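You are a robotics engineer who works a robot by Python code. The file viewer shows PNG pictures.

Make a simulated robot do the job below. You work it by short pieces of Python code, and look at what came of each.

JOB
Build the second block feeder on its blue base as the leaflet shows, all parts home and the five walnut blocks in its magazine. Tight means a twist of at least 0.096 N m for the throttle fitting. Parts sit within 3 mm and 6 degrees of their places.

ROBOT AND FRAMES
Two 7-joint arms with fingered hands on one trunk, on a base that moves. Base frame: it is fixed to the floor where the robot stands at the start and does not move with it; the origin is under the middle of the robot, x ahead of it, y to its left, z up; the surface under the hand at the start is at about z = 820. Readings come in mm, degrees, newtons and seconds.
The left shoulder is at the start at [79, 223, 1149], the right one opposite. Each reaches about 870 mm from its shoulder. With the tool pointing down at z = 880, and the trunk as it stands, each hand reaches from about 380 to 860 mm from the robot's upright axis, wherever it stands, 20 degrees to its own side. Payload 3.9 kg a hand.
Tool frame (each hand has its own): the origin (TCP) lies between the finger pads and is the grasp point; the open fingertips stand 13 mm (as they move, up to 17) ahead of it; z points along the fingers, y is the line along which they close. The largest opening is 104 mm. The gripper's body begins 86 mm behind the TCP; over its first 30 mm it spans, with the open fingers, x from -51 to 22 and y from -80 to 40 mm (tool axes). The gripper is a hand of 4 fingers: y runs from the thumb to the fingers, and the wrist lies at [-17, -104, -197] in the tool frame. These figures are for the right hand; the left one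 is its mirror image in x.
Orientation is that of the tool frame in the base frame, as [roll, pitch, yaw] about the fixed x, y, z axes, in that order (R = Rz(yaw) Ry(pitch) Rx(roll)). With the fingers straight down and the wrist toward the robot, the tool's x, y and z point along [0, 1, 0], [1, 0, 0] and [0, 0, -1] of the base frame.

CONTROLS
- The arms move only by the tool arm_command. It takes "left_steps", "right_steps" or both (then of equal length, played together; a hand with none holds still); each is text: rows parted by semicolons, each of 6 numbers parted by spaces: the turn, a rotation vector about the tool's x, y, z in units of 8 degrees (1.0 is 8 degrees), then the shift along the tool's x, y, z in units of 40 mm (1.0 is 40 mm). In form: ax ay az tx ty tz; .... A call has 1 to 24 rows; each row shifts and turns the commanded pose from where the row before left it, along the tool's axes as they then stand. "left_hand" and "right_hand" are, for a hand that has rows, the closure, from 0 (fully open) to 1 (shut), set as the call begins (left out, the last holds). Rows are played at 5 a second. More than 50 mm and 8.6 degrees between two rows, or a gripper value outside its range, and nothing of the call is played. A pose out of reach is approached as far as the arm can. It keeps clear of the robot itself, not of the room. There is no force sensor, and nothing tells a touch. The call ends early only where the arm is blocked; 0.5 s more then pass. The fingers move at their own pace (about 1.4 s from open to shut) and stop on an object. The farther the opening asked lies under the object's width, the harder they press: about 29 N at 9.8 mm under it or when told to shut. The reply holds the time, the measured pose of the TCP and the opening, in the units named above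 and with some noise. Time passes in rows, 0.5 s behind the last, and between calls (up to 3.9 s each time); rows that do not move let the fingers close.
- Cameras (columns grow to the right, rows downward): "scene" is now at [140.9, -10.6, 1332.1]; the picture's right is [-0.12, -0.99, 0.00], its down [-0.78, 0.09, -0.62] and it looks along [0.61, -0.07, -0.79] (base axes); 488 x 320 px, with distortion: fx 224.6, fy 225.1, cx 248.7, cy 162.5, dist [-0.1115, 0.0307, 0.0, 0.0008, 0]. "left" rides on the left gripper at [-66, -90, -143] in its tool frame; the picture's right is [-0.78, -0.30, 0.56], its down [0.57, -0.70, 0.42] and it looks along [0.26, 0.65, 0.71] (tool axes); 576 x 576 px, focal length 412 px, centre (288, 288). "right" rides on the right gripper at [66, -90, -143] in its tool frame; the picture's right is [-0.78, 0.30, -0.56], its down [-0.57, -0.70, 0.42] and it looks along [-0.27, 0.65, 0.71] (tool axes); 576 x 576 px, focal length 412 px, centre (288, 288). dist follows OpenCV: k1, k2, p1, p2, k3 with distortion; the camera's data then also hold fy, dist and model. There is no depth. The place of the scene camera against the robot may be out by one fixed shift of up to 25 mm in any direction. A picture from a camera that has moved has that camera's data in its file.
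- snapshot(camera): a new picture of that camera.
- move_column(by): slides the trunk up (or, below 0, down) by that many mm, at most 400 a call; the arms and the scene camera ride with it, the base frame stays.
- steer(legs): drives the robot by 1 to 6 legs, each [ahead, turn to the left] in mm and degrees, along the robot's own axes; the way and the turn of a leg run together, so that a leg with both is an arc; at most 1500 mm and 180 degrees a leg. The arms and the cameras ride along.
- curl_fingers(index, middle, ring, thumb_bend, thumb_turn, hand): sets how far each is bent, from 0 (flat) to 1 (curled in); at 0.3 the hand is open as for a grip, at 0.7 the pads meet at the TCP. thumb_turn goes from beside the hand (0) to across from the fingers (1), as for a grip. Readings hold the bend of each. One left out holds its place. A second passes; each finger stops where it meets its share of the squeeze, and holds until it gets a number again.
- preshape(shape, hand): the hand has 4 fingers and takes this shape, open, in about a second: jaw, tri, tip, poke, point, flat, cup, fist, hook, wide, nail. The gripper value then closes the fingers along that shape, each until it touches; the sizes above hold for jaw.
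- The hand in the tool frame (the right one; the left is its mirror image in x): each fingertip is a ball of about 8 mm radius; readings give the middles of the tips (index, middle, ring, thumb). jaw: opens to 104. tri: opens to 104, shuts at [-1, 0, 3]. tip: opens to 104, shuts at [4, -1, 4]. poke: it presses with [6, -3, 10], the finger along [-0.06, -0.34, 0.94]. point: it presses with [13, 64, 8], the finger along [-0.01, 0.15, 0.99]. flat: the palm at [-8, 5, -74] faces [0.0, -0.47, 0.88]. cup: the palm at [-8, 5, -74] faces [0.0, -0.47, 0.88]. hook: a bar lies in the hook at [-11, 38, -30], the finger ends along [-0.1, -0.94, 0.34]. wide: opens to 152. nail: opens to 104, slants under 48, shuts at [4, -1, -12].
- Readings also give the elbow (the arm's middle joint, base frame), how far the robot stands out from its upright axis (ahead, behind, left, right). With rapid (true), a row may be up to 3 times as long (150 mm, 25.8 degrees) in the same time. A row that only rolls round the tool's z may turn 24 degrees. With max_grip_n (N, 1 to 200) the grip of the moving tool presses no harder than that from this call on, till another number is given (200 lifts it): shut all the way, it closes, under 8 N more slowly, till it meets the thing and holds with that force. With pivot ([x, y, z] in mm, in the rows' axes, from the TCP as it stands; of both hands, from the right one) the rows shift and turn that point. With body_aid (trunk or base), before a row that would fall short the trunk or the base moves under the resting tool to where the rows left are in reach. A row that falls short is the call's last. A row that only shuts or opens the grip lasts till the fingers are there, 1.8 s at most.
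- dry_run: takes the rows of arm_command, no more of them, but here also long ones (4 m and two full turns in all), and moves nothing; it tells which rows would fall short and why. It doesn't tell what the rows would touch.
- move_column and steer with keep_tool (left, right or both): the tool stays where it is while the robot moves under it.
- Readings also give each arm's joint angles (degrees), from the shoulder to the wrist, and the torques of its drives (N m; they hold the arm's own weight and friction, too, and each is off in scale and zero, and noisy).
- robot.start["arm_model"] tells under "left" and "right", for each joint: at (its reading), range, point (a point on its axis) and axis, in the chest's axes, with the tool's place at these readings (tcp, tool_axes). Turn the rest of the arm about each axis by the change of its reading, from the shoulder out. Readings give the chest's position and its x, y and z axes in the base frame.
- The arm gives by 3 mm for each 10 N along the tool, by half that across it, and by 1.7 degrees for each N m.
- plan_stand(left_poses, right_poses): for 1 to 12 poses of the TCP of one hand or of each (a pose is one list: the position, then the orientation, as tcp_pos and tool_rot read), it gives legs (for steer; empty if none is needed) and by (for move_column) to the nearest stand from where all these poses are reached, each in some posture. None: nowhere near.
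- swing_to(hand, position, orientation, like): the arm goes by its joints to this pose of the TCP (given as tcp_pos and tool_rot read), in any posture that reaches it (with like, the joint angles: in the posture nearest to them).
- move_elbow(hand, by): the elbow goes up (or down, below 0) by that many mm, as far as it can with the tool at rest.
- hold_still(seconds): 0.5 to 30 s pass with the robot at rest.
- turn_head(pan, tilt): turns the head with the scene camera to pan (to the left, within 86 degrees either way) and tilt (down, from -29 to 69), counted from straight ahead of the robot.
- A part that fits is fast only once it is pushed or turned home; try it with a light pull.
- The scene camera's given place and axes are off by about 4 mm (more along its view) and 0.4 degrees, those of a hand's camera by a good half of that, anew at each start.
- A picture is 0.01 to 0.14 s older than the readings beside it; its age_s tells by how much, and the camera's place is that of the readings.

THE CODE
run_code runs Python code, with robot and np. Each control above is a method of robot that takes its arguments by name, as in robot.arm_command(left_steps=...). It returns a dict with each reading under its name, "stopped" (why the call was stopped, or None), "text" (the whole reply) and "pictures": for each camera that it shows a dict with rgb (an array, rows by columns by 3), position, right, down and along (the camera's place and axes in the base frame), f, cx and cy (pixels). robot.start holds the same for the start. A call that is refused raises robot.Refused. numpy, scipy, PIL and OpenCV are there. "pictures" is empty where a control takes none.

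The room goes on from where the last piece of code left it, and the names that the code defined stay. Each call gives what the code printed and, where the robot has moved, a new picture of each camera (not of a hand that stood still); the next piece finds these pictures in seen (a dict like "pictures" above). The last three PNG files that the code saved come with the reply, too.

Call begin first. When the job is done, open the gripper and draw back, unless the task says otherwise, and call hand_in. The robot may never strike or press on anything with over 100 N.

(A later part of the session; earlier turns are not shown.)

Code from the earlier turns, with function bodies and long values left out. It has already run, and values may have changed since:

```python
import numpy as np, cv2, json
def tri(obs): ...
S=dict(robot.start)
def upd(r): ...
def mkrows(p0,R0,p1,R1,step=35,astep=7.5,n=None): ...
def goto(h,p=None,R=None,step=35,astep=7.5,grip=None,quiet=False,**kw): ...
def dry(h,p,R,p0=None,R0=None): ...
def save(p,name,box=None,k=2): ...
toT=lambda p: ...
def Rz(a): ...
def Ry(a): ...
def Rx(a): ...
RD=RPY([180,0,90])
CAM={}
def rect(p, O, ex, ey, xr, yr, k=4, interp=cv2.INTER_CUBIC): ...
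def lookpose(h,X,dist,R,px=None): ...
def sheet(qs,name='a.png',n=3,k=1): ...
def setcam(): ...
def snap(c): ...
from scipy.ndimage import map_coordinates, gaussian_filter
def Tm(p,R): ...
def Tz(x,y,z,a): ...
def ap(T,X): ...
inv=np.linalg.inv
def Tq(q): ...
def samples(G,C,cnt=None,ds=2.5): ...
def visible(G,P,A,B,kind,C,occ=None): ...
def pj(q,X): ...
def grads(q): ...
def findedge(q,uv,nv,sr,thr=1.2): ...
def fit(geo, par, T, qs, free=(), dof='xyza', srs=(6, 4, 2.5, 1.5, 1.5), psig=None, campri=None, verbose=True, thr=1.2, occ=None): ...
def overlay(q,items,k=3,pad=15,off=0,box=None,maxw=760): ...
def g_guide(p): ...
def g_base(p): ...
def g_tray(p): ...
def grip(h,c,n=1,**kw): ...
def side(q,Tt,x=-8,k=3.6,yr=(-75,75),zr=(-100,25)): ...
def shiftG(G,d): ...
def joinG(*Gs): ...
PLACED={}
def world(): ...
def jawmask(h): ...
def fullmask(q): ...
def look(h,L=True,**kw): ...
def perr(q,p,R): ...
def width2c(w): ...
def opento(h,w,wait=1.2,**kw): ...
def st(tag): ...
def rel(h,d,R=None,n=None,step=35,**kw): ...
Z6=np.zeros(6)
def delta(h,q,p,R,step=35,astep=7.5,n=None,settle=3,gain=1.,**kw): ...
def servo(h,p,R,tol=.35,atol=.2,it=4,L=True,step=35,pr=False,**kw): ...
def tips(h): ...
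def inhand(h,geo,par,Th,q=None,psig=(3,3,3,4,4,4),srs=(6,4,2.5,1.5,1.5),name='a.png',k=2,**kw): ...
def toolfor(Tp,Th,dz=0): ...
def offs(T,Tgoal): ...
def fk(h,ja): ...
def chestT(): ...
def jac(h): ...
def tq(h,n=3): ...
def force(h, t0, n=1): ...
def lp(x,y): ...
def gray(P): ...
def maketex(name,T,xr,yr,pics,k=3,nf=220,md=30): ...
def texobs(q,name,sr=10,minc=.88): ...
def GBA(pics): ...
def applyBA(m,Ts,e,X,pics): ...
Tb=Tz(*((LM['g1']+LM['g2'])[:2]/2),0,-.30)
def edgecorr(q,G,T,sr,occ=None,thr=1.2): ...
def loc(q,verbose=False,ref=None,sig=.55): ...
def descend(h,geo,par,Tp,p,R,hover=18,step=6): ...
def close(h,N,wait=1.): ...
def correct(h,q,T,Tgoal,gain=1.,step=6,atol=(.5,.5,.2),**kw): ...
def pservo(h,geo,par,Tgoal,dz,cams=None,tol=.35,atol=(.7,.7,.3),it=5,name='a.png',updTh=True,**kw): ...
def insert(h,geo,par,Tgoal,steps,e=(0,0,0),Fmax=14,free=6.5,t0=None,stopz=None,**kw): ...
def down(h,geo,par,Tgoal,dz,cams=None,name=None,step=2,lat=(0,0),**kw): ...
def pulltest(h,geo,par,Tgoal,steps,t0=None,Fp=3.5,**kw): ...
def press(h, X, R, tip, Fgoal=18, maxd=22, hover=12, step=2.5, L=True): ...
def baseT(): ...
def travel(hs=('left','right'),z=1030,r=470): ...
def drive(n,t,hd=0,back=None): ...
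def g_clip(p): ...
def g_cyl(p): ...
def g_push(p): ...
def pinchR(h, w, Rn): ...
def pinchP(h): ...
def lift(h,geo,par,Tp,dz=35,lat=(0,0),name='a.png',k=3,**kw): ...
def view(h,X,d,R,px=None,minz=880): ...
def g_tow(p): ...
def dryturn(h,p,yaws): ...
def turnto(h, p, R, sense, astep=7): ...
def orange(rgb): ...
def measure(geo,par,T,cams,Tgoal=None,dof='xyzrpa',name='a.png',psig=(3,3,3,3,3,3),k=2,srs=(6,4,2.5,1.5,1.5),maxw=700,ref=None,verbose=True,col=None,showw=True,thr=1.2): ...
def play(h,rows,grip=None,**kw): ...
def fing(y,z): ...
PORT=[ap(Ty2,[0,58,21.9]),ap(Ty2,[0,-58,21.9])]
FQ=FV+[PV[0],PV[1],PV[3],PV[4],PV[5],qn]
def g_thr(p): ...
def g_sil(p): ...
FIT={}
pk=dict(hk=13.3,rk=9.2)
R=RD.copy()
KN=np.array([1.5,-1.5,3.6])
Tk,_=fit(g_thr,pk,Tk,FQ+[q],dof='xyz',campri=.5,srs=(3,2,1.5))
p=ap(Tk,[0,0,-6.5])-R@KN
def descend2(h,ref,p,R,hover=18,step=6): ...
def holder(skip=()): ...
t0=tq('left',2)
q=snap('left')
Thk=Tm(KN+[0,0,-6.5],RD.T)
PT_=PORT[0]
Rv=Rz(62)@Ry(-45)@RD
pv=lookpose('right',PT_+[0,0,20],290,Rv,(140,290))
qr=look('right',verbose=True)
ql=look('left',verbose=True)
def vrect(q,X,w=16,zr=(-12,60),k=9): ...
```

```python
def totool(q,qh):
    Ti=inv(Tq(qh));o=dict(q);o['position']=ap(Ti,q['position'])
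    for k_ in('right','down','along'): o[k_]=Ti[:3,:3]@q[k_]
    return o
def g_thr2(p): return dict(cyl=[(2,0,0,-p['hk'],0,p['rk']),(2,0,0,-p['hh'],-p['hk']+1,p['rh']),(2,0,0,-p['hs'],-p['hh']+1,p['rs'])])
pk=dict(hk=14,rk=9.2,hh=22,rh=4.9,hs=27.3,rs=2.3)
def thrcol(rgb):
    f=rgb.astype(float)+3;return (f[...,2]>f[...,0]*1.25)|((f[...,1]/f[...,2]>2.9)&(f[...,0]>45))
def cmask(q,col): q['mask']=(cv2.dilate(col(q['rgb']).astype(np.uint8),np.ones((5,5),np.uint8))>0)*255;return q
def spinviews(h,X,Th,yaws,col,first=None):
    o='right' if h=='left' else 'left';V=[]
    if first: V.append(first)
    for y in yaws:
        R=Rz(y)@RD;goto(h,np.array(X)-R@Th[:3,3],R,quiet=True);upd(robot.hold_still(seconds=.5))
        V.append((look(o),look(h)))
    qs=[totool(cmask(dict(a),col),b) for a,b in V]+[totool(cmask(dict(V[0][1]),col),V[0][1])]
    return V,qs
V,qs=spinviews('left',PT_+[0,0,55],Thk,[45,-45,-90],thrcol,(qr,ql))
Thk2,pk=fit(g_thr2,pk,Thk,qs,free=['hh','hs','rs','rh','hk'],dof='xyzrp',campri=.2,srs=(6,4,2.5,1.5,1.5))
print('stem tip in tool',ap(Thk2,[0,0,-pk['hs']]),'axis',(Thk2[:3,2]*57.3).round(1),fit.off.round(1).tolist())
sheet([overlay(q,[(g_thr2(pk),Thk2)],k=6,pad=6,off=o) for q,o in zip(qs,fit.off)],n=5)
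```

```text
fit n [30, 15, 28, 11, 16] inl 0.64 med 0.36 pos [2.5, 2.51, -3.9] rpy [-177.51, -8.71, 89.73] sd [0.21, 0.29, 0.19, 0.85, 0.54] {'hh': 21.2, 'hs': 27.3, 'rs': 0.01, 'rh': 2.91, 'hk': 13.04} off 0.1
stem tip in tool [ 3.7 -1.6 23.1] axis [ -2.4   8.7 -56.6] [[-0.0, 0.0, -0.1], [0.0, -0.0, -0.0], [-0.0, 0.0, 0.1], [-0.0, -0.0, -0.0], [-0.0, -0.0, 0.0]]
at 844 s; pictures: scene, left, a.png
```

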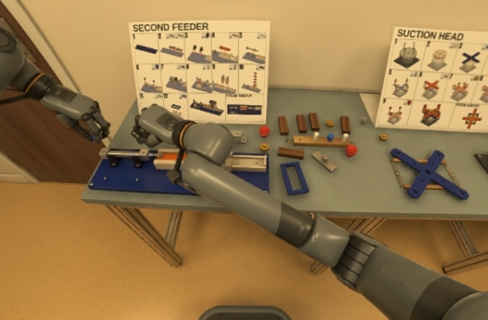

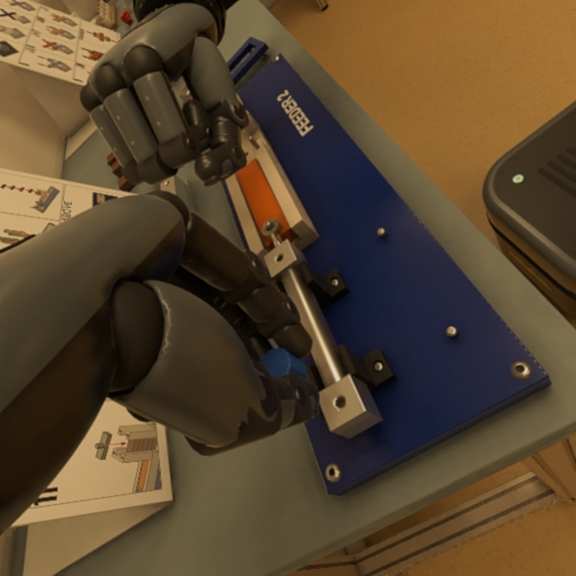

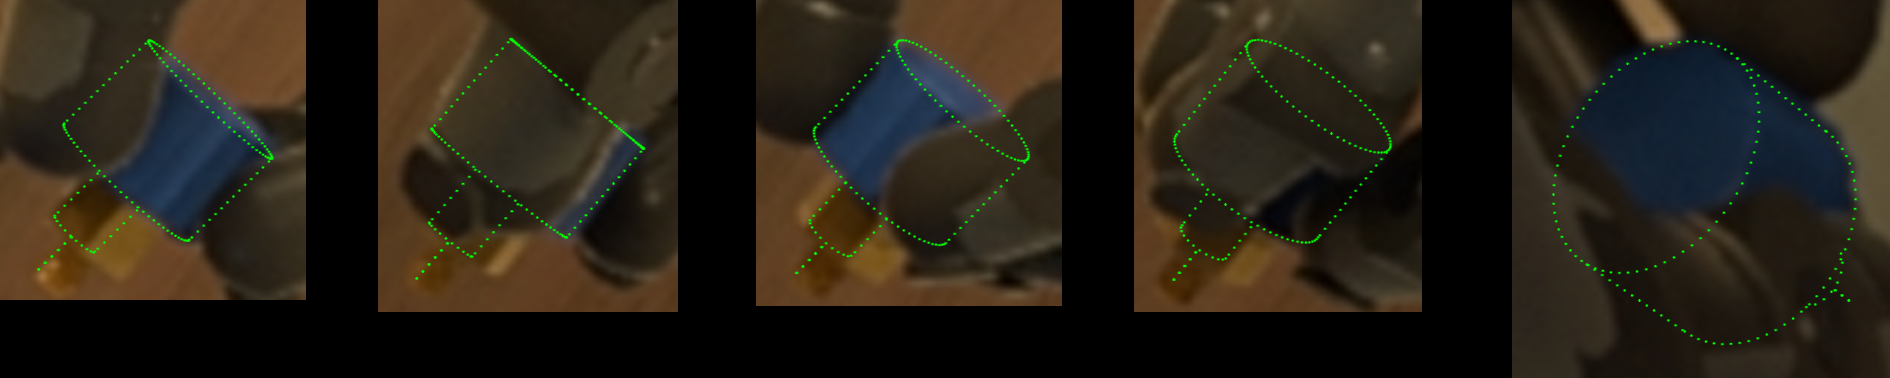

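```python
def enh(q):
    f=q['rgb'].astype(float)+4;br=np.clip((np.log(f[...,1]/f[...,2])-.6)/.7,0,1);bl=np.clip((np.log(f[...,2]/f[...,0])+.4)/1.0,0,1)
    o=dict(q);o.pop('_g',None);o['rgb']=((np.dstack([br,br*.8,bl])*15+2)**2-4).clip(0,255).astype(np.uint8)
    o['mask']=cv2.dilate(((br>.5)|(bl>.6)).astype(np.uint8),np.ones((5,5),np.uint8))*255;return o
pk=dict(hk=14,rk=9.2,hh=22,rh=4.9,hs=27.3,rs=2.3)
qe=[enh(q) for q in qs]
Thk2,_=fit(g_thr2,pk,Tm([2,1.5,-3.9],Rx(-4)@RD.T),qe,dof='xyzrp',campri=.2,srs=(4,2.5,1.5,1.5))
print('stem tip in tool',ap(Thk2,[0,0,-pk['hs']]),'axis',(Thk2[:3,2]*57.3).round(1),fit.off.round(1).tolist())
def stemc(q,X):
    # centroid of brass colour near the stem's middle
    uv=pj(q,np.array([X]))[0];f=q['rgb'].astype(float)+4;br=np.clip((np.log(f[...,1]/f[...,2])-.75)/.4,0,1)
    ax=pj(q,np.array([X])+[0,0,1])[0]-uv;s_=np.linalg.norm(ax);ax/=s_;nv=np.array([-ax[1],ax[0]])
    a=np.arange(-8,8.1,.25);P=uv+a[:,None,None]*nv+np.linspace(-1,1,5)[None,:,None]*ax*s_
    w=map_coordinates(br,[P[...,1],P[...,0]],order=1).mean(1);return uv+nv*(w@a/w.sum())
Xs=ap(Thk2,[0,0,-25.3]);print(Xs,tri([(q,*stemc(q,Xs)) for q in qs[:4]]))
sheet([overlay(q,[(g_thr2(pk),Thk2)],k=5,pad=6,off=o) for q,o in zip(qe,fit.off)],n=5)
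```

```text
fit n [37, 15, 33, 6, 14] inl 0.57 med 0.42 pos [2.19, 2.6, -4.66] rpy [177.31, -5.82, 90.2] sd [0.21, 0.29, 0.17, 1.03, 0.71] {} off 0.0
stem tip in tool [ 0.9 -0.2 22.5] axis [  2.7   5.8 -56.9] [[-0.0, 0.0, 0.0], [0.0, -0.0, -0.0], [-0.0, -0.0, -0.0], [0.0, -0.0, -0.0], [0.0, 0.0, -0.0]]
[ 1.   0.  20.5] (array([ 3.1,  0.8, 20.8]), [0.2, 0.12, 0.22, 0.19])
at 844 s; pictures: a.png
```

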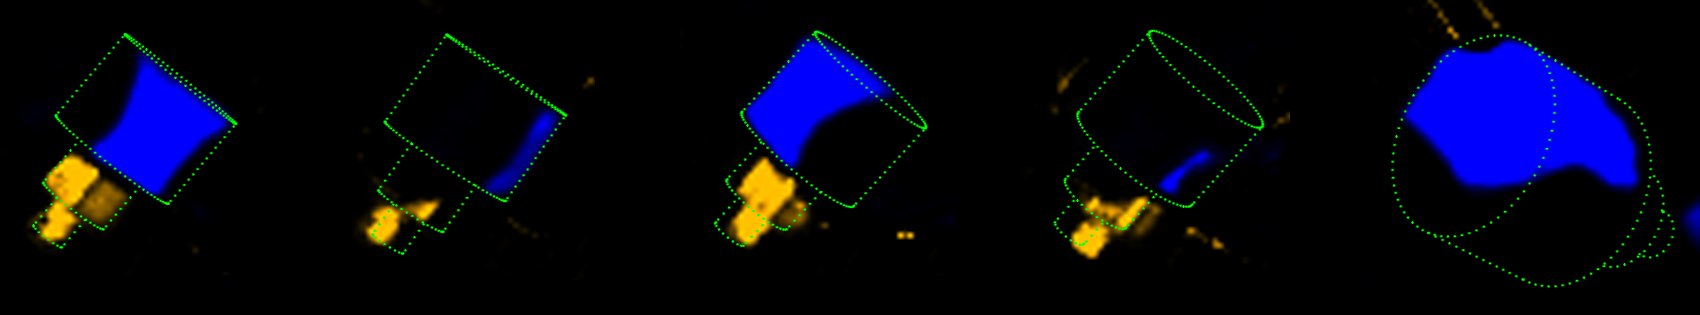

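```python
def axisT(top,low):
    z=np.array(top,float)-low;z/=np.linalg.norm(z);x=np.array([0,1.,0]);x-=z*(x@z);x/=np.linalg.norm(x)
    return Tm(top,np.c_[x,np.cross(z,x),z])
Thk=axisT([2.3,2.6,-4.5],np.array([3.1,.8,20.8]));LS=27.3
def screwpose(X,Th,yaw,ztop):
    T=Tz(X[0],X[1],X[2]+ztop,yaw)@inv(Th);return T[:3,3],T[:3,:3]
p,R=screwpose(PT_,Thk,45,LS+15);turnto('left',p,R,+1)
p,R=screwpose(PT_,Thk,45,LS+2.5);ql=servo('left',p,R,tol=.3,atol=.5,it=5,step=6)
qr=look('right');Xs=ap(Tq(ql)@Thk,[0,0,-25.3]);uv=stemc(qr,Xs);print(Xs-PT_,uv-pj(qr,Xs[None])[0])
save(vrect(qr,PT_,w=22,zr=(-10,34),k=10),'a.png',k=1)
```

```text
left turned 135 [-0.8  0.4 -1. ] [0.4 0.  0.4] [8.3, 66.2, -17.1, 125.5, 25.2, -90.7, 82.4]
 servo end 3 [421.4, 893.1, 898.8] [-0.18, -0.09, -0.03] [-0.11, 0.1, -0.09]
[-0.2 -0.1  4.5] [0.1 0.1]
at 851 s; pictures: scene, left, a.png
```

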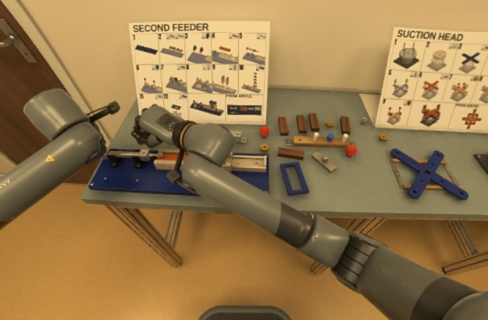

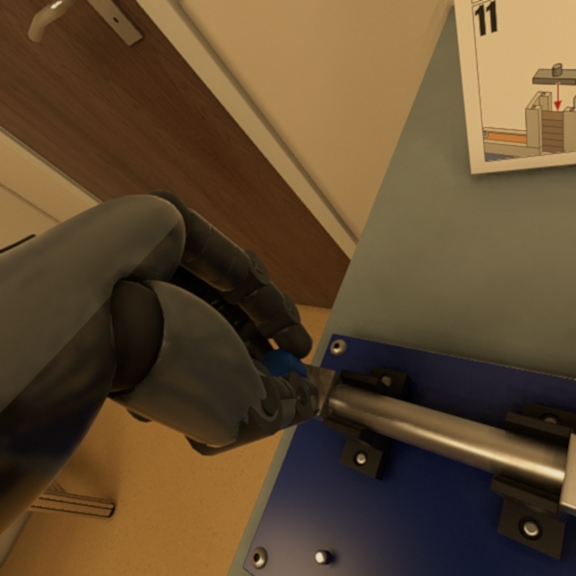

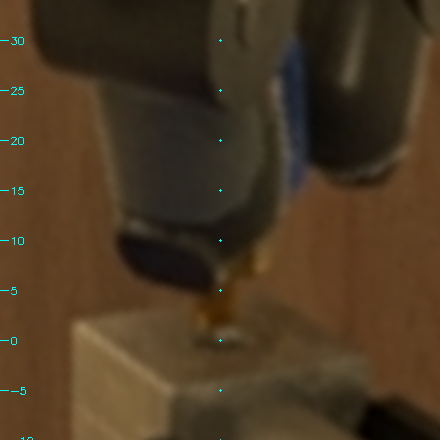

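```python
def kstate(h,X,Th,t0=None,tag=''):
    q=look(h);T=Tq(q)@Th;e=ap(T,[0,0,-22])-X
    print(tag,'hex seat off',e.round(1).tolist(),'F',force(h,t0,2) if t0 is not None else '','tq567',S[h+'_joint torques'][4:]);return q,e
t0=tq('left',3)
for i in range(6):
    rel('left',[0,0,-1.5]);q,e=kstate('left',PT_,Thk,t0)
    if force('left',t0,2)[2]<-2.5: break
def twist(h,q,X,ang,dz=0,per=6,lat=(0,0)):
    n=int(np.ceil(abs(ang)/per));T=Tq(q);rows=[]
    for i in range(n):
        M=Tz(*X,0)@Tz(0,0,0,ang/n)@inv(Tz(*X,0));T2=M@T;T2[:3,3]+=np.array([lat[0],lat[1],dz])/n
        rows+=mkrows(T[:3,3],T[:3,:3],T2[:3,3],T2[:3,:3],n=1);T=T2
    return play(h,rows+[Z6]*2)
ims=[vrect(look('right'),PT_,w=20,zr=(-8,34),k=8)]
for i in range(2):
    twist('left',q,PT_+[*e[:2],0],-45);q,e=kstate('left',PT_,Thk,None,'turn');ims.append(vrect(look('right'),PT_,w=20,zr=(-8,34),k=8))
sheet(ims,n=3)
```

```text
hex seat off [0.1, 0.2, 6.3] F [ 0.5 -0.1 -0.8] tq567 [-1.37, 0.19, 0.07]
 hex seat off [0.4, -0.5, 4.9] F [ 0.3 -0.2 -0.4] tq567 [-1.47, 0.27, 0.04]
 hex seat off [0.6, -0.3, 4.0] F [ 1.2  0.2 -0.8] tq567 [-1.4, 0.3, 0.01]
 hex seat off [0.6, -0.4, 3.8] F [ 0.4 -1.4 -3.4] tq567 [-0.75, 0.43, 0.04]
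turn hex seat off [0.5, -0.8, 3.6] F  tq567 [-0.76, 0.62, -0.08]
turn hex seat off [0.0, -1.6, 3.6] F  tq567 [0.15, 1.04, 0.04]
at 863 s; pictures: scene, left, a.png
```

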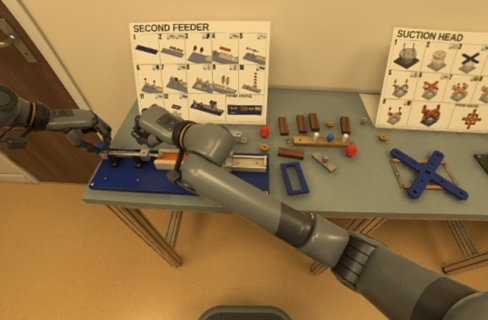

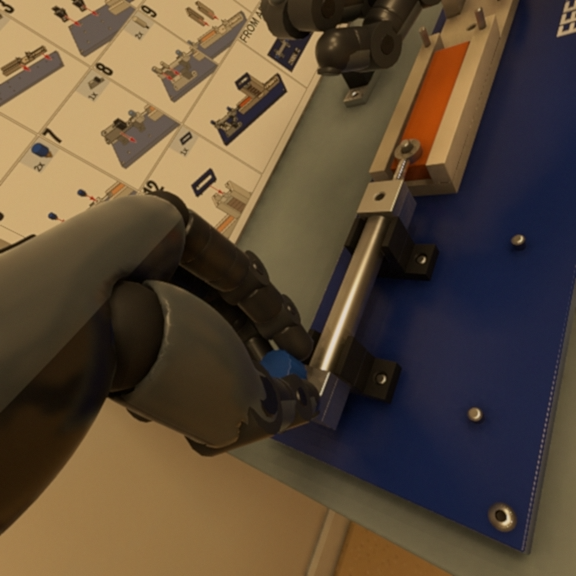

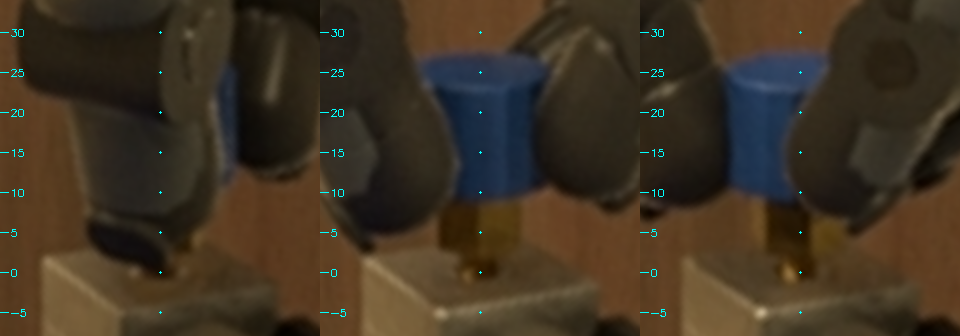

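```python
def yawof(q,Th):
    T=Tq(q)@Th;return np.degrees(np.arctan2(T[1,0],T[0,0]))
for i in range(2):
    twist('left',q,PT_+[*e[:2],0],-45,lat=-.6*e[:2]);q,e=kstate('left',PT_,Thk,None,'turn');print(yawof(q,Thk),S['left_joint angles'])
qr=look('right');ims=[vrect(qr,PT_,w=20,zr=(-8,34),k=10)]
opento('left',34);ims.append(vrect(look('right'),PT_,w=20,zr=(-8,34),k=10))
q=look('left');twist('left',q,PT_,115,per=7.5);ims.append(vrect(look('right'),PT_,w=20,zr=(-8,34),k=10))
sheet(ims,n=3)
```

```text
turn hex seat off [-0.7, -0.9, 3.8] F  tq567 [0.17, 1.48, -0.14]
-90.5135875127021 [30.9, 64.6, -14.4, 79.8, 109.6, -98.6, -78.0]
turn hex seat off [-0.5, 0.4, 3.7] F  tq567 [0.39, 1.02, -0.17]
-135.02607494649678 [60.2, 62.7, -52.9, 62.2, 116.5, -115.5, -118.8]
at 874 s; pictures: scene, left, a.png
```

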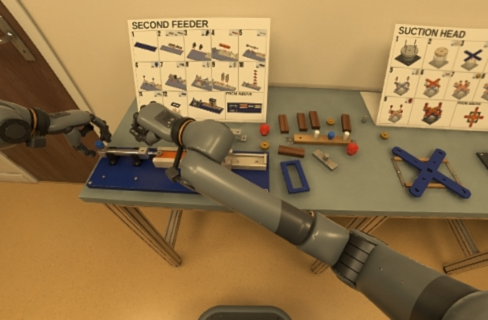

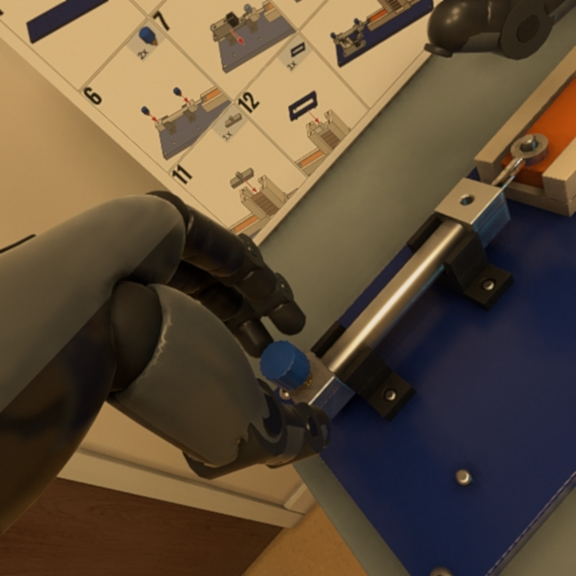

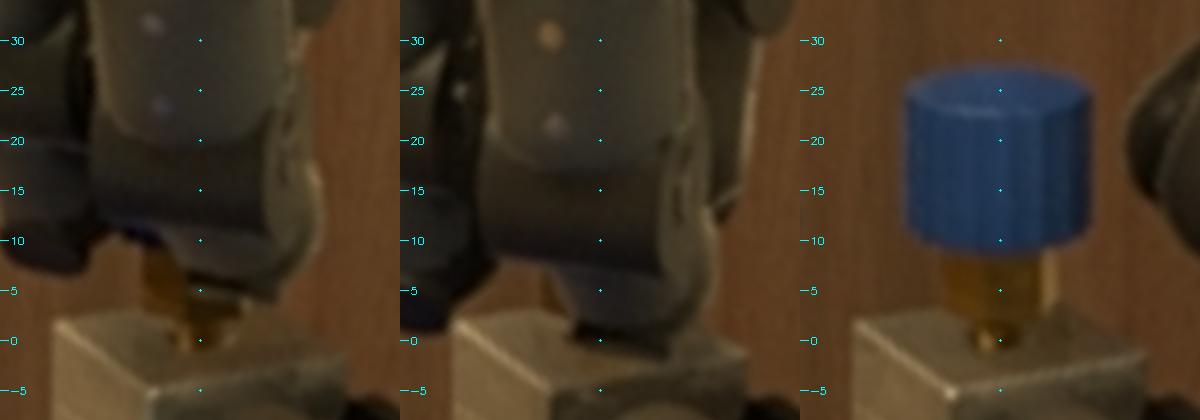

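```python
def blue(rgb):
    f=rgb.astype(float)+3;return f[...,2]>f[...,0]*1.3
def ktop(X,z0,cams=('right','left')):
    qs=[look(c) for c in cams]
    T,_=fit(g_thr,dict(hk=14,rk=9.25),Tz(X[0],X[1],X[2]+z0,0),[cmask(dict(q),blue) for q in qs],dof='xyz',srs=(3,2,1.5),psig=[.5,.5,2,1,1,1],verbose=False)
    return T[:3,3]-X,qs
KN=np.array([2.3,1.5,3.6]);Thk=Tm(KN+[0,0,-7.5],RD.T)
def stroke(h,X,ztop,ang=170,N=12,y0=45,back=-20,push=.8,mid=True):
    q=look(h);twist(h,q,X,y0-yawof(q,Thk),per=7.5)
    p,R=screwpose(X,Thk,y0,ztop);q=look(h)
    for i in range(2):
        if abs(q['tcp']-p).max()>.5: delta(h,q,p,R,gain=.8);q=look(h)
    grip(h,1,max_grip_n=N);upd(robot.hold_still(seconds=.5));w=S[h+'_grip_width']
    q=look(h);c0=ap(Tq(q),KN);log=[]
    for a in(ang/2,ang/2):
        c=ap(Tq(q),KN);twist(h,q,c,-a,dz=-.8*a/360-(push if not log else 0),lat=-.6*(c-c0)[:2]);q=look(h);log.append(((ap(Tq(q),KN)-c0).round(1).tolist(),S[h+'_joint torques'][6]))
    w2=S[h+'_grip_width'];opento(h,34,wait=.5)
    q=look(h);c=ap(Tq(q),KN);twist(h,q,c,back-yawof(q,Thk),per=7.5,lat=-(c-X)[:2],dz=push)
    e,qs=ktop(X,ztop-.8*ang/360);print('top',e.round(2).tolist(),'w',w,w2,log)
    return e[2],qs
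e,qs=ktop(PT_,25);print(e.round(2));zt=e[2];ims=[]
for i in range(4):
    zt,qs=stroke('left',PT_,zt);ims.append(vrect(qs[0],PT_,w=14,zr=(-6,30),k=9))
    if zt<22.9:break
sheet(ims,n=4)
```

```text
[-0.2  0.1 25.1]
top [-0.31, -0.12, 24.91] w 11.9 11.6 [([-0.1, -0.6, -0.4], 0.02), ([-0.6, 0.5, -0.4], -0.1)]
top [-0.18, 0.03, 24.51] w 12.3 12.6 [([0.6, -0.6, -0.2], 0.03), ([0.7, 0.6, -0.1], -0.02)]
top [-0.26, -0.02, 24.21] w 11.8 10.8 [([0.1, 0.0, -0.4], -0.01), ([0.7, 0.4, -0.2], -0.01)]
top [-0.28, -0.02, 23.72] w 11.0 10.8 [([-0.1, -0.2, -0.1], -0.01), ([-0.1, 0.6, -0.1], -0.03)]
at 949 s; pictures: scene, left, a.png
```

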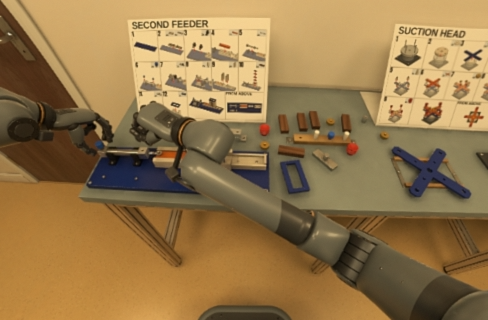

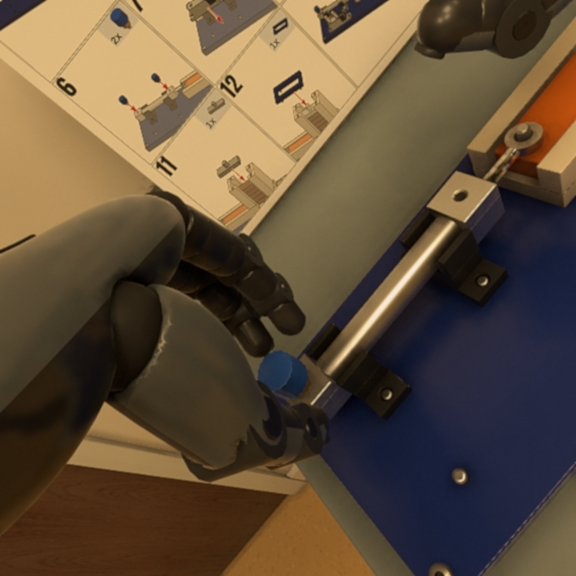

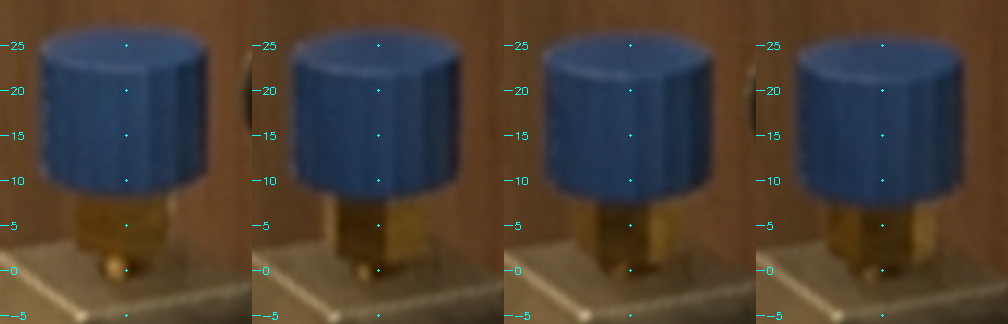

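```python
def wrench(h,dt):
    J=jac(h);w=1/np.array([.7,.7,.6,.6,.2,.2,.03])
    A=np.vstack([J.T*w[:,None],np.diag([1/4,1/4,1/4,1/.15,1/.15,1/.3])])
    return np.linalg.lstsq(A,np.r_[dt*w,np.zeros(6)],rcond=None)[0]
def stroke2(h,X,ztop,nseg=6,seg=28,N=12,y0=45,back=-20,push=.6,basel=None,Tstop=9):
    q=look(h);twist(h,q,X,y0-yawof(q,Thk),per=7.5)
    p,R=screwpose(X,Thk,y0,ztop);q=look(h)
    for i in range(2):
        if abs(q['tcp']-p).max()>.5: delta(h,q,p,R,gain=.8);q=look(h)
    grip(h,1,max_grip_n=N);upd(robot.hold_still(seconds=.5))
    q=look(h);c0=ap(Tq(q),KN);log=[];Tz_=[];tp=[]
    for i in range(nseg):
        c=ap(Tq(q),KN);twist(h,q,c,-seg,dz=-.8*seg/360-(push if i==0 else 0),lat=-.5*(c-c0)[:2]);q=look(h);log.append(tq(h,4));tp.append(S[h+'_grip_width'])
        if basel is not None and i<len(basel):
            Tz_.append(wrench(h,log[-1]-basel[i])[5])
            if abs(Tz_[-1])>Tstop: break
    stroke2.end=(q,np.array(S[h+'_fingertips']))
    opento(h,34,wait=.5)
    q=look(h);c=ap(Tq(q),KN);twist(h,q,c,back-yawof(q,Thk),per=7.5,lat=-(c-X)[:2],dz=push)
    e,qs=ktop(X,ztop-.3);print('top %.2f'%e[2],'t7',[round(float(l[6]),2) for l in log],'Tz',np.round(Tz_,2).tolist(),'w',tp[-1])
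    return e[2],qs,log
ims=[]
zt,qs,BL=stroke2('left',PT_,zt);ims.append(vrect(qs[0],PT_,w=14,zr=(-6,30),k=9))
for i in range(4):
    z0=zt;zt,qs,lg=stroke2('left',PT_,zt,basel=BL);ims.append(vrect(qs[0],PT_,w=14,zr=(-6,30),k=9))
    if z0-zt<.17 or abs(lg[-1][6]-BL[-1][6])>.09:break
sheet(ims,n=5)
```

```text
top 23.43 t7 [-0.01, 0.01, -0.03, -0.04, -0.06, -0.09] Tz [] w 10.5
top 22.96 t7 [-0.03, 0.01, -0.05, -0.04, -0.1, -0.05] Tz [-0.01, 0.05, 0.05, 0.02, -0.04, 0.01] w 11.5
top 22.62 t7 [-0.01, -0.05, -0.08, -0.07, -0.05, -0.1] Tz [0.01, 0.06, 0.02, 0.02, 0.01, 0.06] w 8.4
top 22.37 t7 [-0.0, 0.02, -0.04, -0.09, 0.12, 0.25] Tz [0.0, 0.05, -0.0, -0.07, -0.24, -0.31] w 10.4
at 1067 s; pictures: scene, a.png
```

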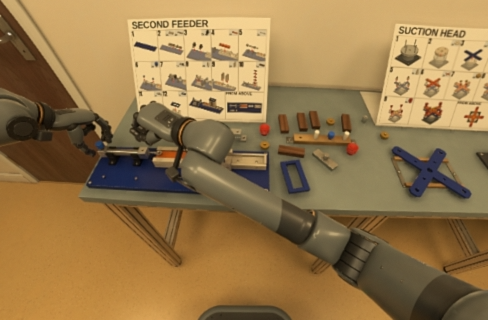

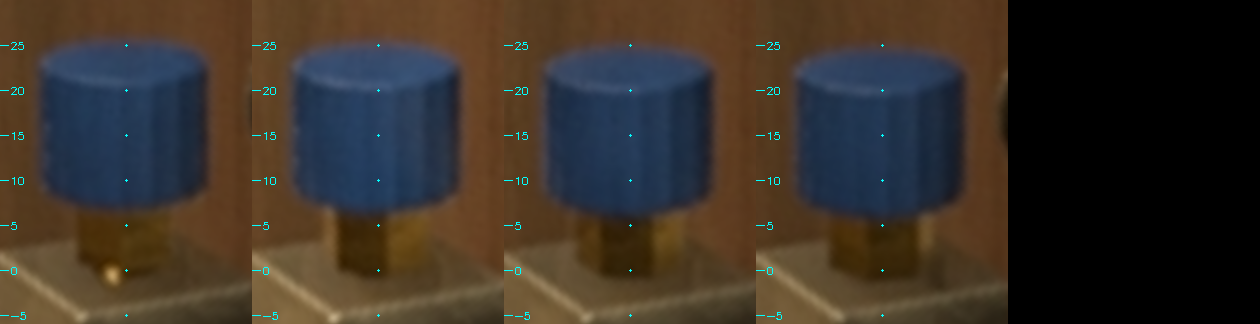

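```python
im0=ims[-1]
zt,qs,lg=stroke2('left',PT_,zt,nseg=1,seg=26,N=8,basel=BL)
sheet([im0,vrect(qs[0],PT_,w=14,zr=(-6,30),k=9)],n=2)
```

```text
top 22.47 t7 [-0.03] Tz [-0.07] w 12.1
at 1079 s; pictures: scene, a.png
```

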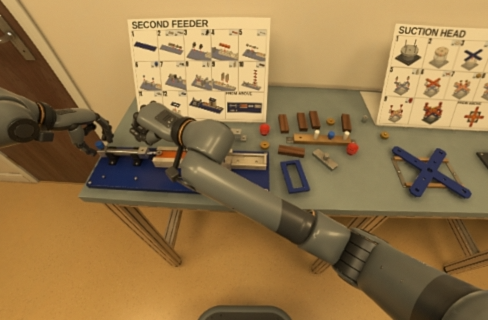

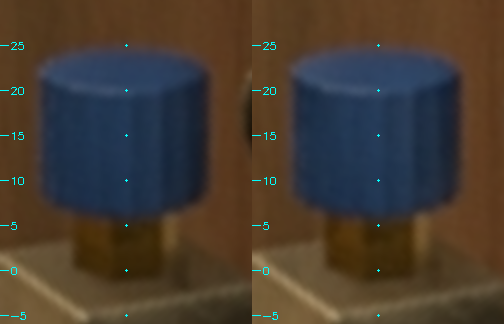

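```python
zt,qs,lg=stroke2('left',PT_,zt,nseg=3,seg=28,N=12,basel=BL,Tstop=.2)
print([np.round(l-b,2).tolist() for l,b in zip(lg,BL)])
sheet([im0,vrect(qs[0],PT_,w=14,zr=(-6,30),k=9)],n=2)
```

```text
top 22.46 t7 [-0.11, 0.12, 0.17] Tz [-0.11, -0.08, -0.07] w 9.9
[[-0.72, -1.05, -0.63, 1.81, 0.39, 0.18, -0.1], [-1.18, -2.84, -0.96, 3.8, 1.1, -0.14, 0.11], [-1.71, -0.64, -1.69, 3.28, 1.16, -1.88, 0.2]]
at 1098 s; pictures: scene, a.png
```

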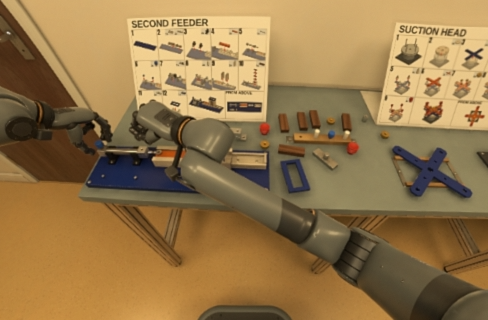

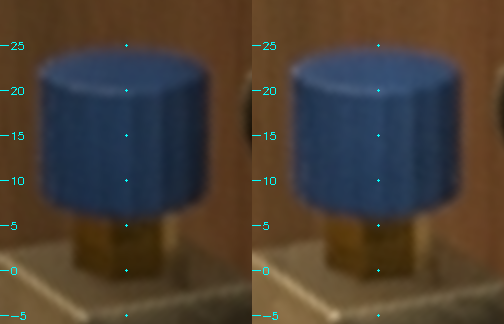

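```python
zt,qs,lg=stroke2('left',PT_,zt,nseg=2,seg=28,N=18,basel=BL)
print([np.round(l-b,2).tolist() for l,b in zip(lg,BL)],stroke2.end[1].tolist())
sheet([im0,vrect(qs[0],PT_,w=14,zr=(-6,30),k=9)],n=2)
```

```text
top 22.49 t7 [-0.1, 0.31] Tz [-0.18, -0.02] w 6.5
[[-0.42, -3.41, -0.59, 3.08, 0.5, 0.74, -0.08], [-1.51, -5.3, -1.36, 6.58, 1.72, -0.09, 0.3]] [[-8.1, 12.9, 4.7], [10.6, 6.1, 2.3], [29.1, -3.9, -62.6], [4.4, -11.5, 1.5]]
at 1114 s; pictures: scene, a.png
```

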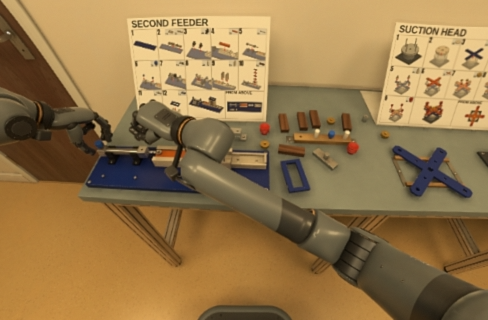

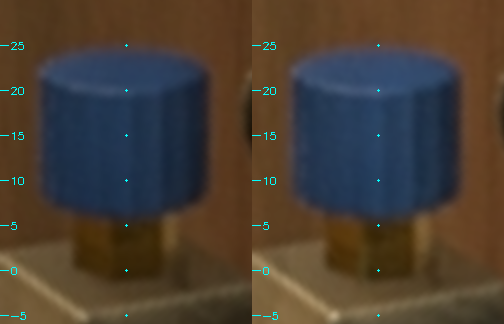

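```python
def jacq(h,ja,pt):
    p,R,ax,pt_=fk(h,ja);c=p+R@pt
    return np.vstack([R.T@np.cross(ax,c-pt_).T/1000,R.T@ax.T])   # tool axes, about the point pt
J=jacq('left',stroke2.end[0]['ja'],KN);np.set_printoptions(precision=3)
print(J.T)
dt=lg[-1]-BL[1]
for sT in(.01,.1,.3):
    w=1/np.array([.8,.8,.7,.7,.2,.2,.03]);A=np.vstack([J.T*w[:,None],np.diag([1/30,1/30,1/30,1/sT,1/sT,1/1.])])
    x=np.linalg.lstsq(A,np.r_[dt*w,np.zeros(6)],rcond=None)[0];print(sT,x,np.sqrt(np.diag(inv(A.T@A))),J.T@x-dt)
np.set_printoptions(precision=1)
```

```text
[[-0.063  0.331 -0.438 -0.933  0.21   0.293]
 [ 0.443 -0.153 -0.211 -0.008  0.801 -0.599]
 [-0.064  0.316 -0.425 -0.93   0.214  0.298]
 [-0.522 -0.08   0.075  0.192 -0.41   0.892]
 [-0.096 -0.062  0.066  0.251 -0.858 -0.449]
 [-0.116  0.167 -0.097 -0.856 -0.413  0.311]
 [-0.036  0.012 -0.009  0.    -0.602 -0.799]]
0.01 [-11.904  -7.239   0.931   0.      0.      0.041] [1.025 2.115 2.086 0.01  0.01  0.055] [-0.533  0.912 -0.549  0.325 -0.082  0.182  0.002]
0.1 [-11.926  -7.13    0.944   0.024   0.007   0.037] [1.065 2.158 2.089 0.099 0.098 0.082] [-0.523  0.89  -0.54   0.327 -0.085  0.177  0.002]
0.3 [-12.007  -6.423   1.003   0.185   0.034   0.031] [1.27  2.418 2.11  0.278 0.254 0.169] [-0.456  0.757 -0.483  0.331 -0.097  0.147  0.002]
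at 1114 s; pictures: none, as the robot has not moved
```

```python
rel('left',[0,0,35],step=10)
upd(robot.preshape(shape='tip',hand='left'));opento('left',36,wait=1.5)
KP=np.array([-4.2,-.3,3.5]);Thp=Tm(KP+[0,0,-7],RD.T)
def wtool(h,dt,pt):
    J=jacq(h,S[h+'_joint angles'],pt);w=1/np.array([.7,.7,.6,.6,.15,.15,.02]);A=np.vstack([J.T*w[:,None],np.diag([1/20,1/20,1/20,1/.03,1/.03,1/1.])])
    return np.linalg.lstsq(A,np.r_[dt*w,np.zeros(6)],rcond=None)[0]
def torquecheck(h,X,ztop,N=15,steps=4,seg=10,y0=0):
    out=[]
    for run in(0,1):
        p,R=screwpose(X,Thp,y0+8,ztop);q=look(h)
        if q['tcp'][2]-p[2]>10: goto(h,p+[0,0,q['tcp'][2]-p[2]],R,quiet=True)
        q=servo(h,p,R,tol=.4,atol=1,it=3,step=6);twist(h,q,X,-8)
        if run: grip(h,1,max_grip_n=N);upd(robot.hold_still(seconds=.5))
        L_=[]
        for i in range(steps+1):
            if i: q=look(h);twist(h,q,ap(Tq(q),KP),-seg,per=3.4)
            L_.append(tq(h,8))
            if run: w=wtool(h,L_[i]-out[0][i],KP);print(i*seg,'F',w[:3].round(1),'Tz %.3f'%w[5],'dt7 %.3f'%(L_[i]-out[0][i])[6],S[h+'_fingertips'][0],S[h+'_fingertips'][3])
        out.append(L_)
    opento(h,36,wait=.8)
im1=vrect(qs[0],PT_,w=14,zr=(-6,30),k=9)
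torquecheck('left',PT_,22.4)
rel('left',[0,0,35],step=10)
sheet([im0,im1,vrect(look('right'),PT_,w=14,zr=(-6,30),k=9)],n=3)
```

```text
servo end 3 [421.1, 900.9, 892.3] [-0.04, 0.23, -0.24] [0.12, 0.08, -0.07]
 servo end 3 [421.7, 901.0, 892.6] [0.5, 0.31, 0.1] [0.11, -0.02, 0.03]
0 F [ 2.  -2.8 -1.8] Tz 0.033 dt7 -0.126 [-8.2, 11.2, 5.1] [1.8, -15.9, 2.4]
10 F [ 1.6 -0.4 -3. ] Tz 0.087 dt7 -0.099 [-8.2, 11.2, 5.1] [-0.3, -16.4, 2.1]
20 F [ 0.1 -1.7 -0.4] Tz 0.113 dt7 -0.117 [-8.2, 11.2, 5.1] [-0.3, -16.4, 2.1]
30 F [-4.9 -3.1  0.5] Tz 0.112 dt7 0.035 [-8.2, 11.2, 5.1] [2.3, -14.3, 1.8]
40 F [-8.1 -4.4 -0. ] Tz 0.143 dt7 0.117 [-8.2, 11.2, 5.1] [0.4, -14.1, 2.1]
at 1180 s; pictures: scene, left, a.png
```

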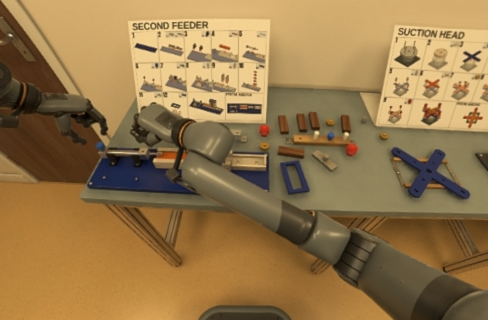

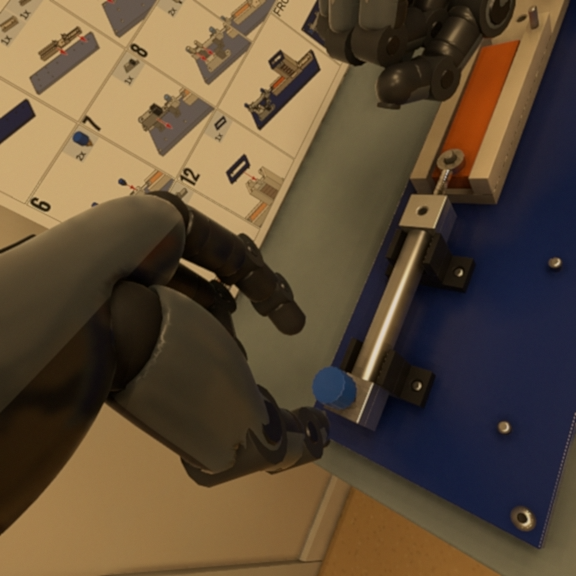

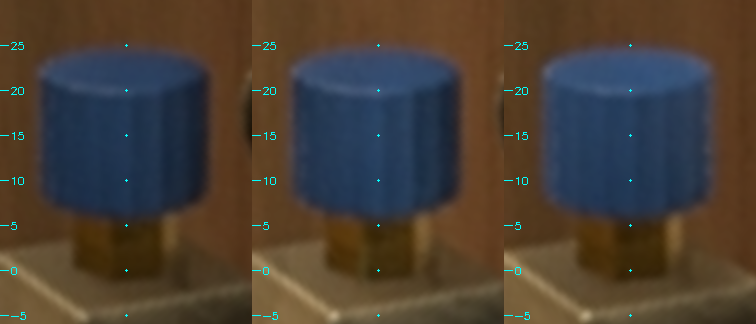

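```python
torquecheck('left',PT_,22.4,N=25,steps=3)
rel('left',[0,0,35],step=10)
sheet([im0,vrect(look('right'),PT_,w=14,zr=(-6,30),k=9)],n=2)
```

```text
servo end 3 [421.2, 900.4, 892.5] [-0.01, -0.3, 0.01] [-0.31, 0.17, 0.37]
 servo end 3 [421.7, 900.6, 892.9] [0.5, -0.13, 0.43] [-0.13, -0.02, -1.33]
0 F [ 2.6 -1.7 -2.8] Tz 0.043 dt7 -0.125 [-8.0, 12.5, 5.0] [0.6, -15.2, 1.9]
10 F [ 0.6 -0.1 -2.2] Tz 0.087 dt7 -0.064 [-8.0, 12.5, 5.0] [-0.2, -13.8, 1.8]
20 F [-1.7 -6.4 -2.1] Tz 0.195 dt7 -0.171 [-8.8, 8.6, 2.0] [7.2, 0.9, -3.4]
30 F [ -8.2 -20.6  -4.9] Tz 0.141 dt7 -0.093 [-7.6, 5.4, 4.5] [2.9, 7.7, -5.0]
at 1233 s; pictures: scene, left, a.png
```

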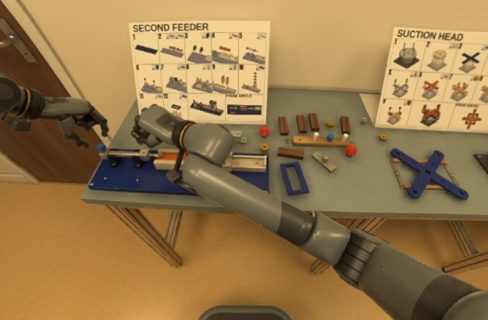

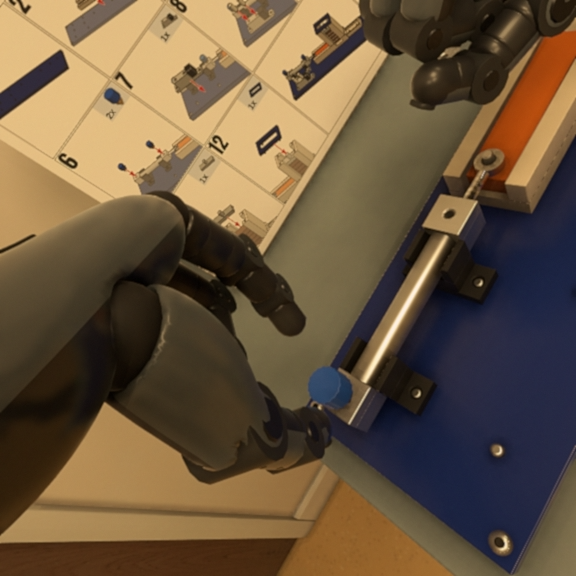

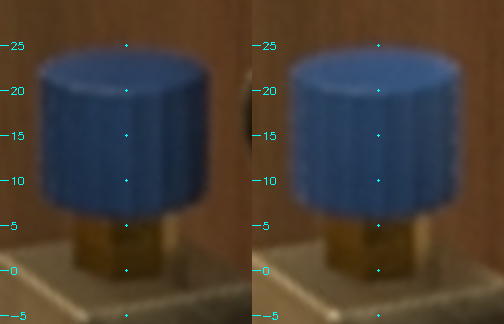

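```python
PLACED['th1']=shiftG(g_thr(dict(hk=14,rk=9.25)),ap(inv(Tb),PT_+[-.2,0,22.4]))
goto('left',[420,900,990],RD)
rel('right',[0,-40,60]);goto('right',[400,450,1020],Rz(50)@RD);goto('right',[400,90,1040],Rz(0)@RD)
upd(robot.preshape(shape='tri',hand='left'));opento('left',34,wait=1.5)
Tk=FIT['th2'][0].copy();Tk[2,3]=855.6;R=RD.copy();KN0=np.array([2,0,3.6])
p=ap(Tk,[0,0,-6.5])-R@KN0
goto('left',[470,400,980],R);goto('left',p+[0,0,45],R,step=25)
q=descend2('left',holder(['th1']),p,R)
close('left',14);t0=tq('left',2)
rel('left',[0,0,5],step=2);print(force('left',t0,2));rel('left',[0,0,30],step=5);tips('left')
```

```text
left at [421.9 899.8 990.8] err [ 1.9 -0.2  0.8] ang 0.3 w 39.0
right at [ 399.7  451.9 1021.5] err [-0.3  1.9  1.5] ang 0.4 w 0.1
right at [ 400.7   89.6 1041.9] err [ 0.7 -0.4  1.9] ang 0.1 w 0.1
left at [469.3 400.6 978.2] err [-0.7  0.6 -1.8] ang 0.3 w 32.3
left at [523.  257.3 896.1] err [ 0.3 -0.9 -1.6] ang 0.4 w 32.3
 servo end 2 [522.9, 258.2, 871.1] [0.12, 0.06, 0.39] [-0.13, 0.26, -0.04]
 at [-0.2  0.4  0.5] F [ 1.7 -0.1 -1.5]
left w 9.5 [[-8.0, 11.6, 3.3], [11.3, 11.7, 4.5], [30.1, -4.8, -64.7], [0.9, -14.5, 2.7]] [0.67, 0.67, 1.0, 0.65, 1.0]
[-0.7  0.3  1. ]
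left w 9.6 [[-8.0, 11.6, 3.3], [11.3, 11.7, 4.5], [30.1, -4.1, -64.4], [-1.2, -14.9, 2.9]] [0.67, 0.67, 1.0, 0.65, 1.0]
at 1259 s; pictures: scene, right, left
```

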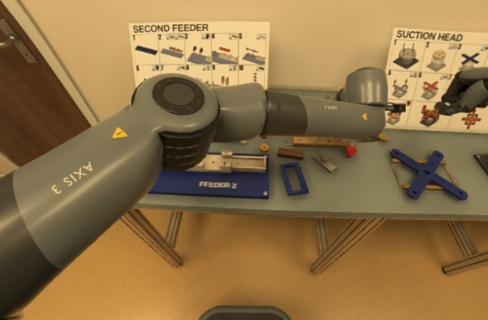

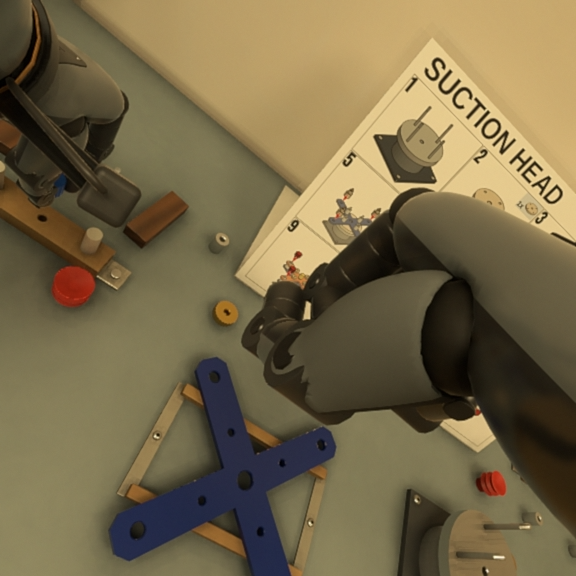

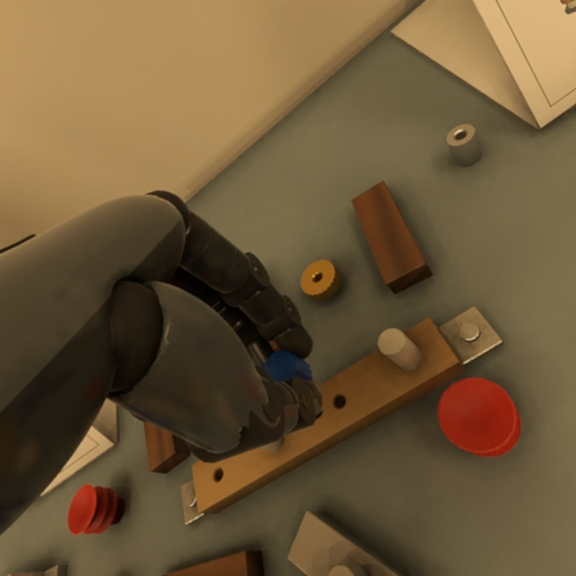

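```python
Thk0=Tm(KN0+[0,0,-6.5],RD.T);PT_=PORT[1]
rel('left',[0,0,60]);goto('left',[430,600,960],RD)
goto('left',PT_+[0,0,55]-RD@Thk0[:3,3],RD)
goto('right',[400,400,1020],Rz(60)@RD)
Rv=Rz(62)@Ry(-43)@RD
pv=lookpose('right',PT_+[0,0,20],290,Rv,(140,290));print(pv,dry('right',pv,Rv)[:60])
goto('right',pv,Rv);print(toT(S['right_elbow']))
V,qs=spinviews('left',PT_+[0,0,55],Thk0,[-90,-45,0,45],thrcol)
def stemfit(qs,X):
    for i in range(2): X,er=tri([(q,*stemc(q,X)) for q in qs])
    return X,er
Xs,er=stemfit(qs[:4],ap(Thk0,[0,0,-25.3]));print('stem',Xs,er)
Tt_,_=fit(g_thr,dict(hk=14,rk=9.25),Thk0,[cmask(dict(q),blue) for q in qs],dof='xyzrp',psig=[3,3,3,3,3,1],campri=.2,srs=(4,2.5,1.5));print((Tt_[:3,2]*57.3).round(1))
Thk2=axisT(Tt_[:3,3],Xs);print((Thk2[:3,2]*57.3).round(1))
sheet([overlay(q,[(g_thr2(pk),Thk2)],k=5,pad=6) for q in qs],n=5)
```

```text
left at [431.2 602.7 959.7] err [ 1.2  2.7 -0.3] ang 0.2 w 9.6
left at [422.4 776.9 926.5] err [ 1.6 -1.6  0.6] ang 0.3 w 9.6
right at [ 400.3  402.2 1021.3] err [0.3 2.2 1.3] ang 0.2 w 0.1
[427.2 644.1 933.8] every row is in reach
right fingertips at the last pose, as 
right at [428.1 642.5 931.6] err [ 0.9 -1.7 -2.1] ang 0.2 w 0.1
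[124.8 195.8 902.2]
stem [ 2.5 -0.3 22.5] [0.04, 0.04, 0.02, 0.02]
fit n [2, 25, 26, 7, 30] inl 0.66 med 0.27 pos [2.32, 0.36, -3.06] rpy [-178.7, -1.56, 89.99] sd [0.19, 0.22, 0.16, 0.89, 0.62] {} off 0.1
[ -1.3   1.6 -57.3]
[ -0.5   1.5 -57.3]
at 1281 s; pictures: scene, right, left, a.png
```

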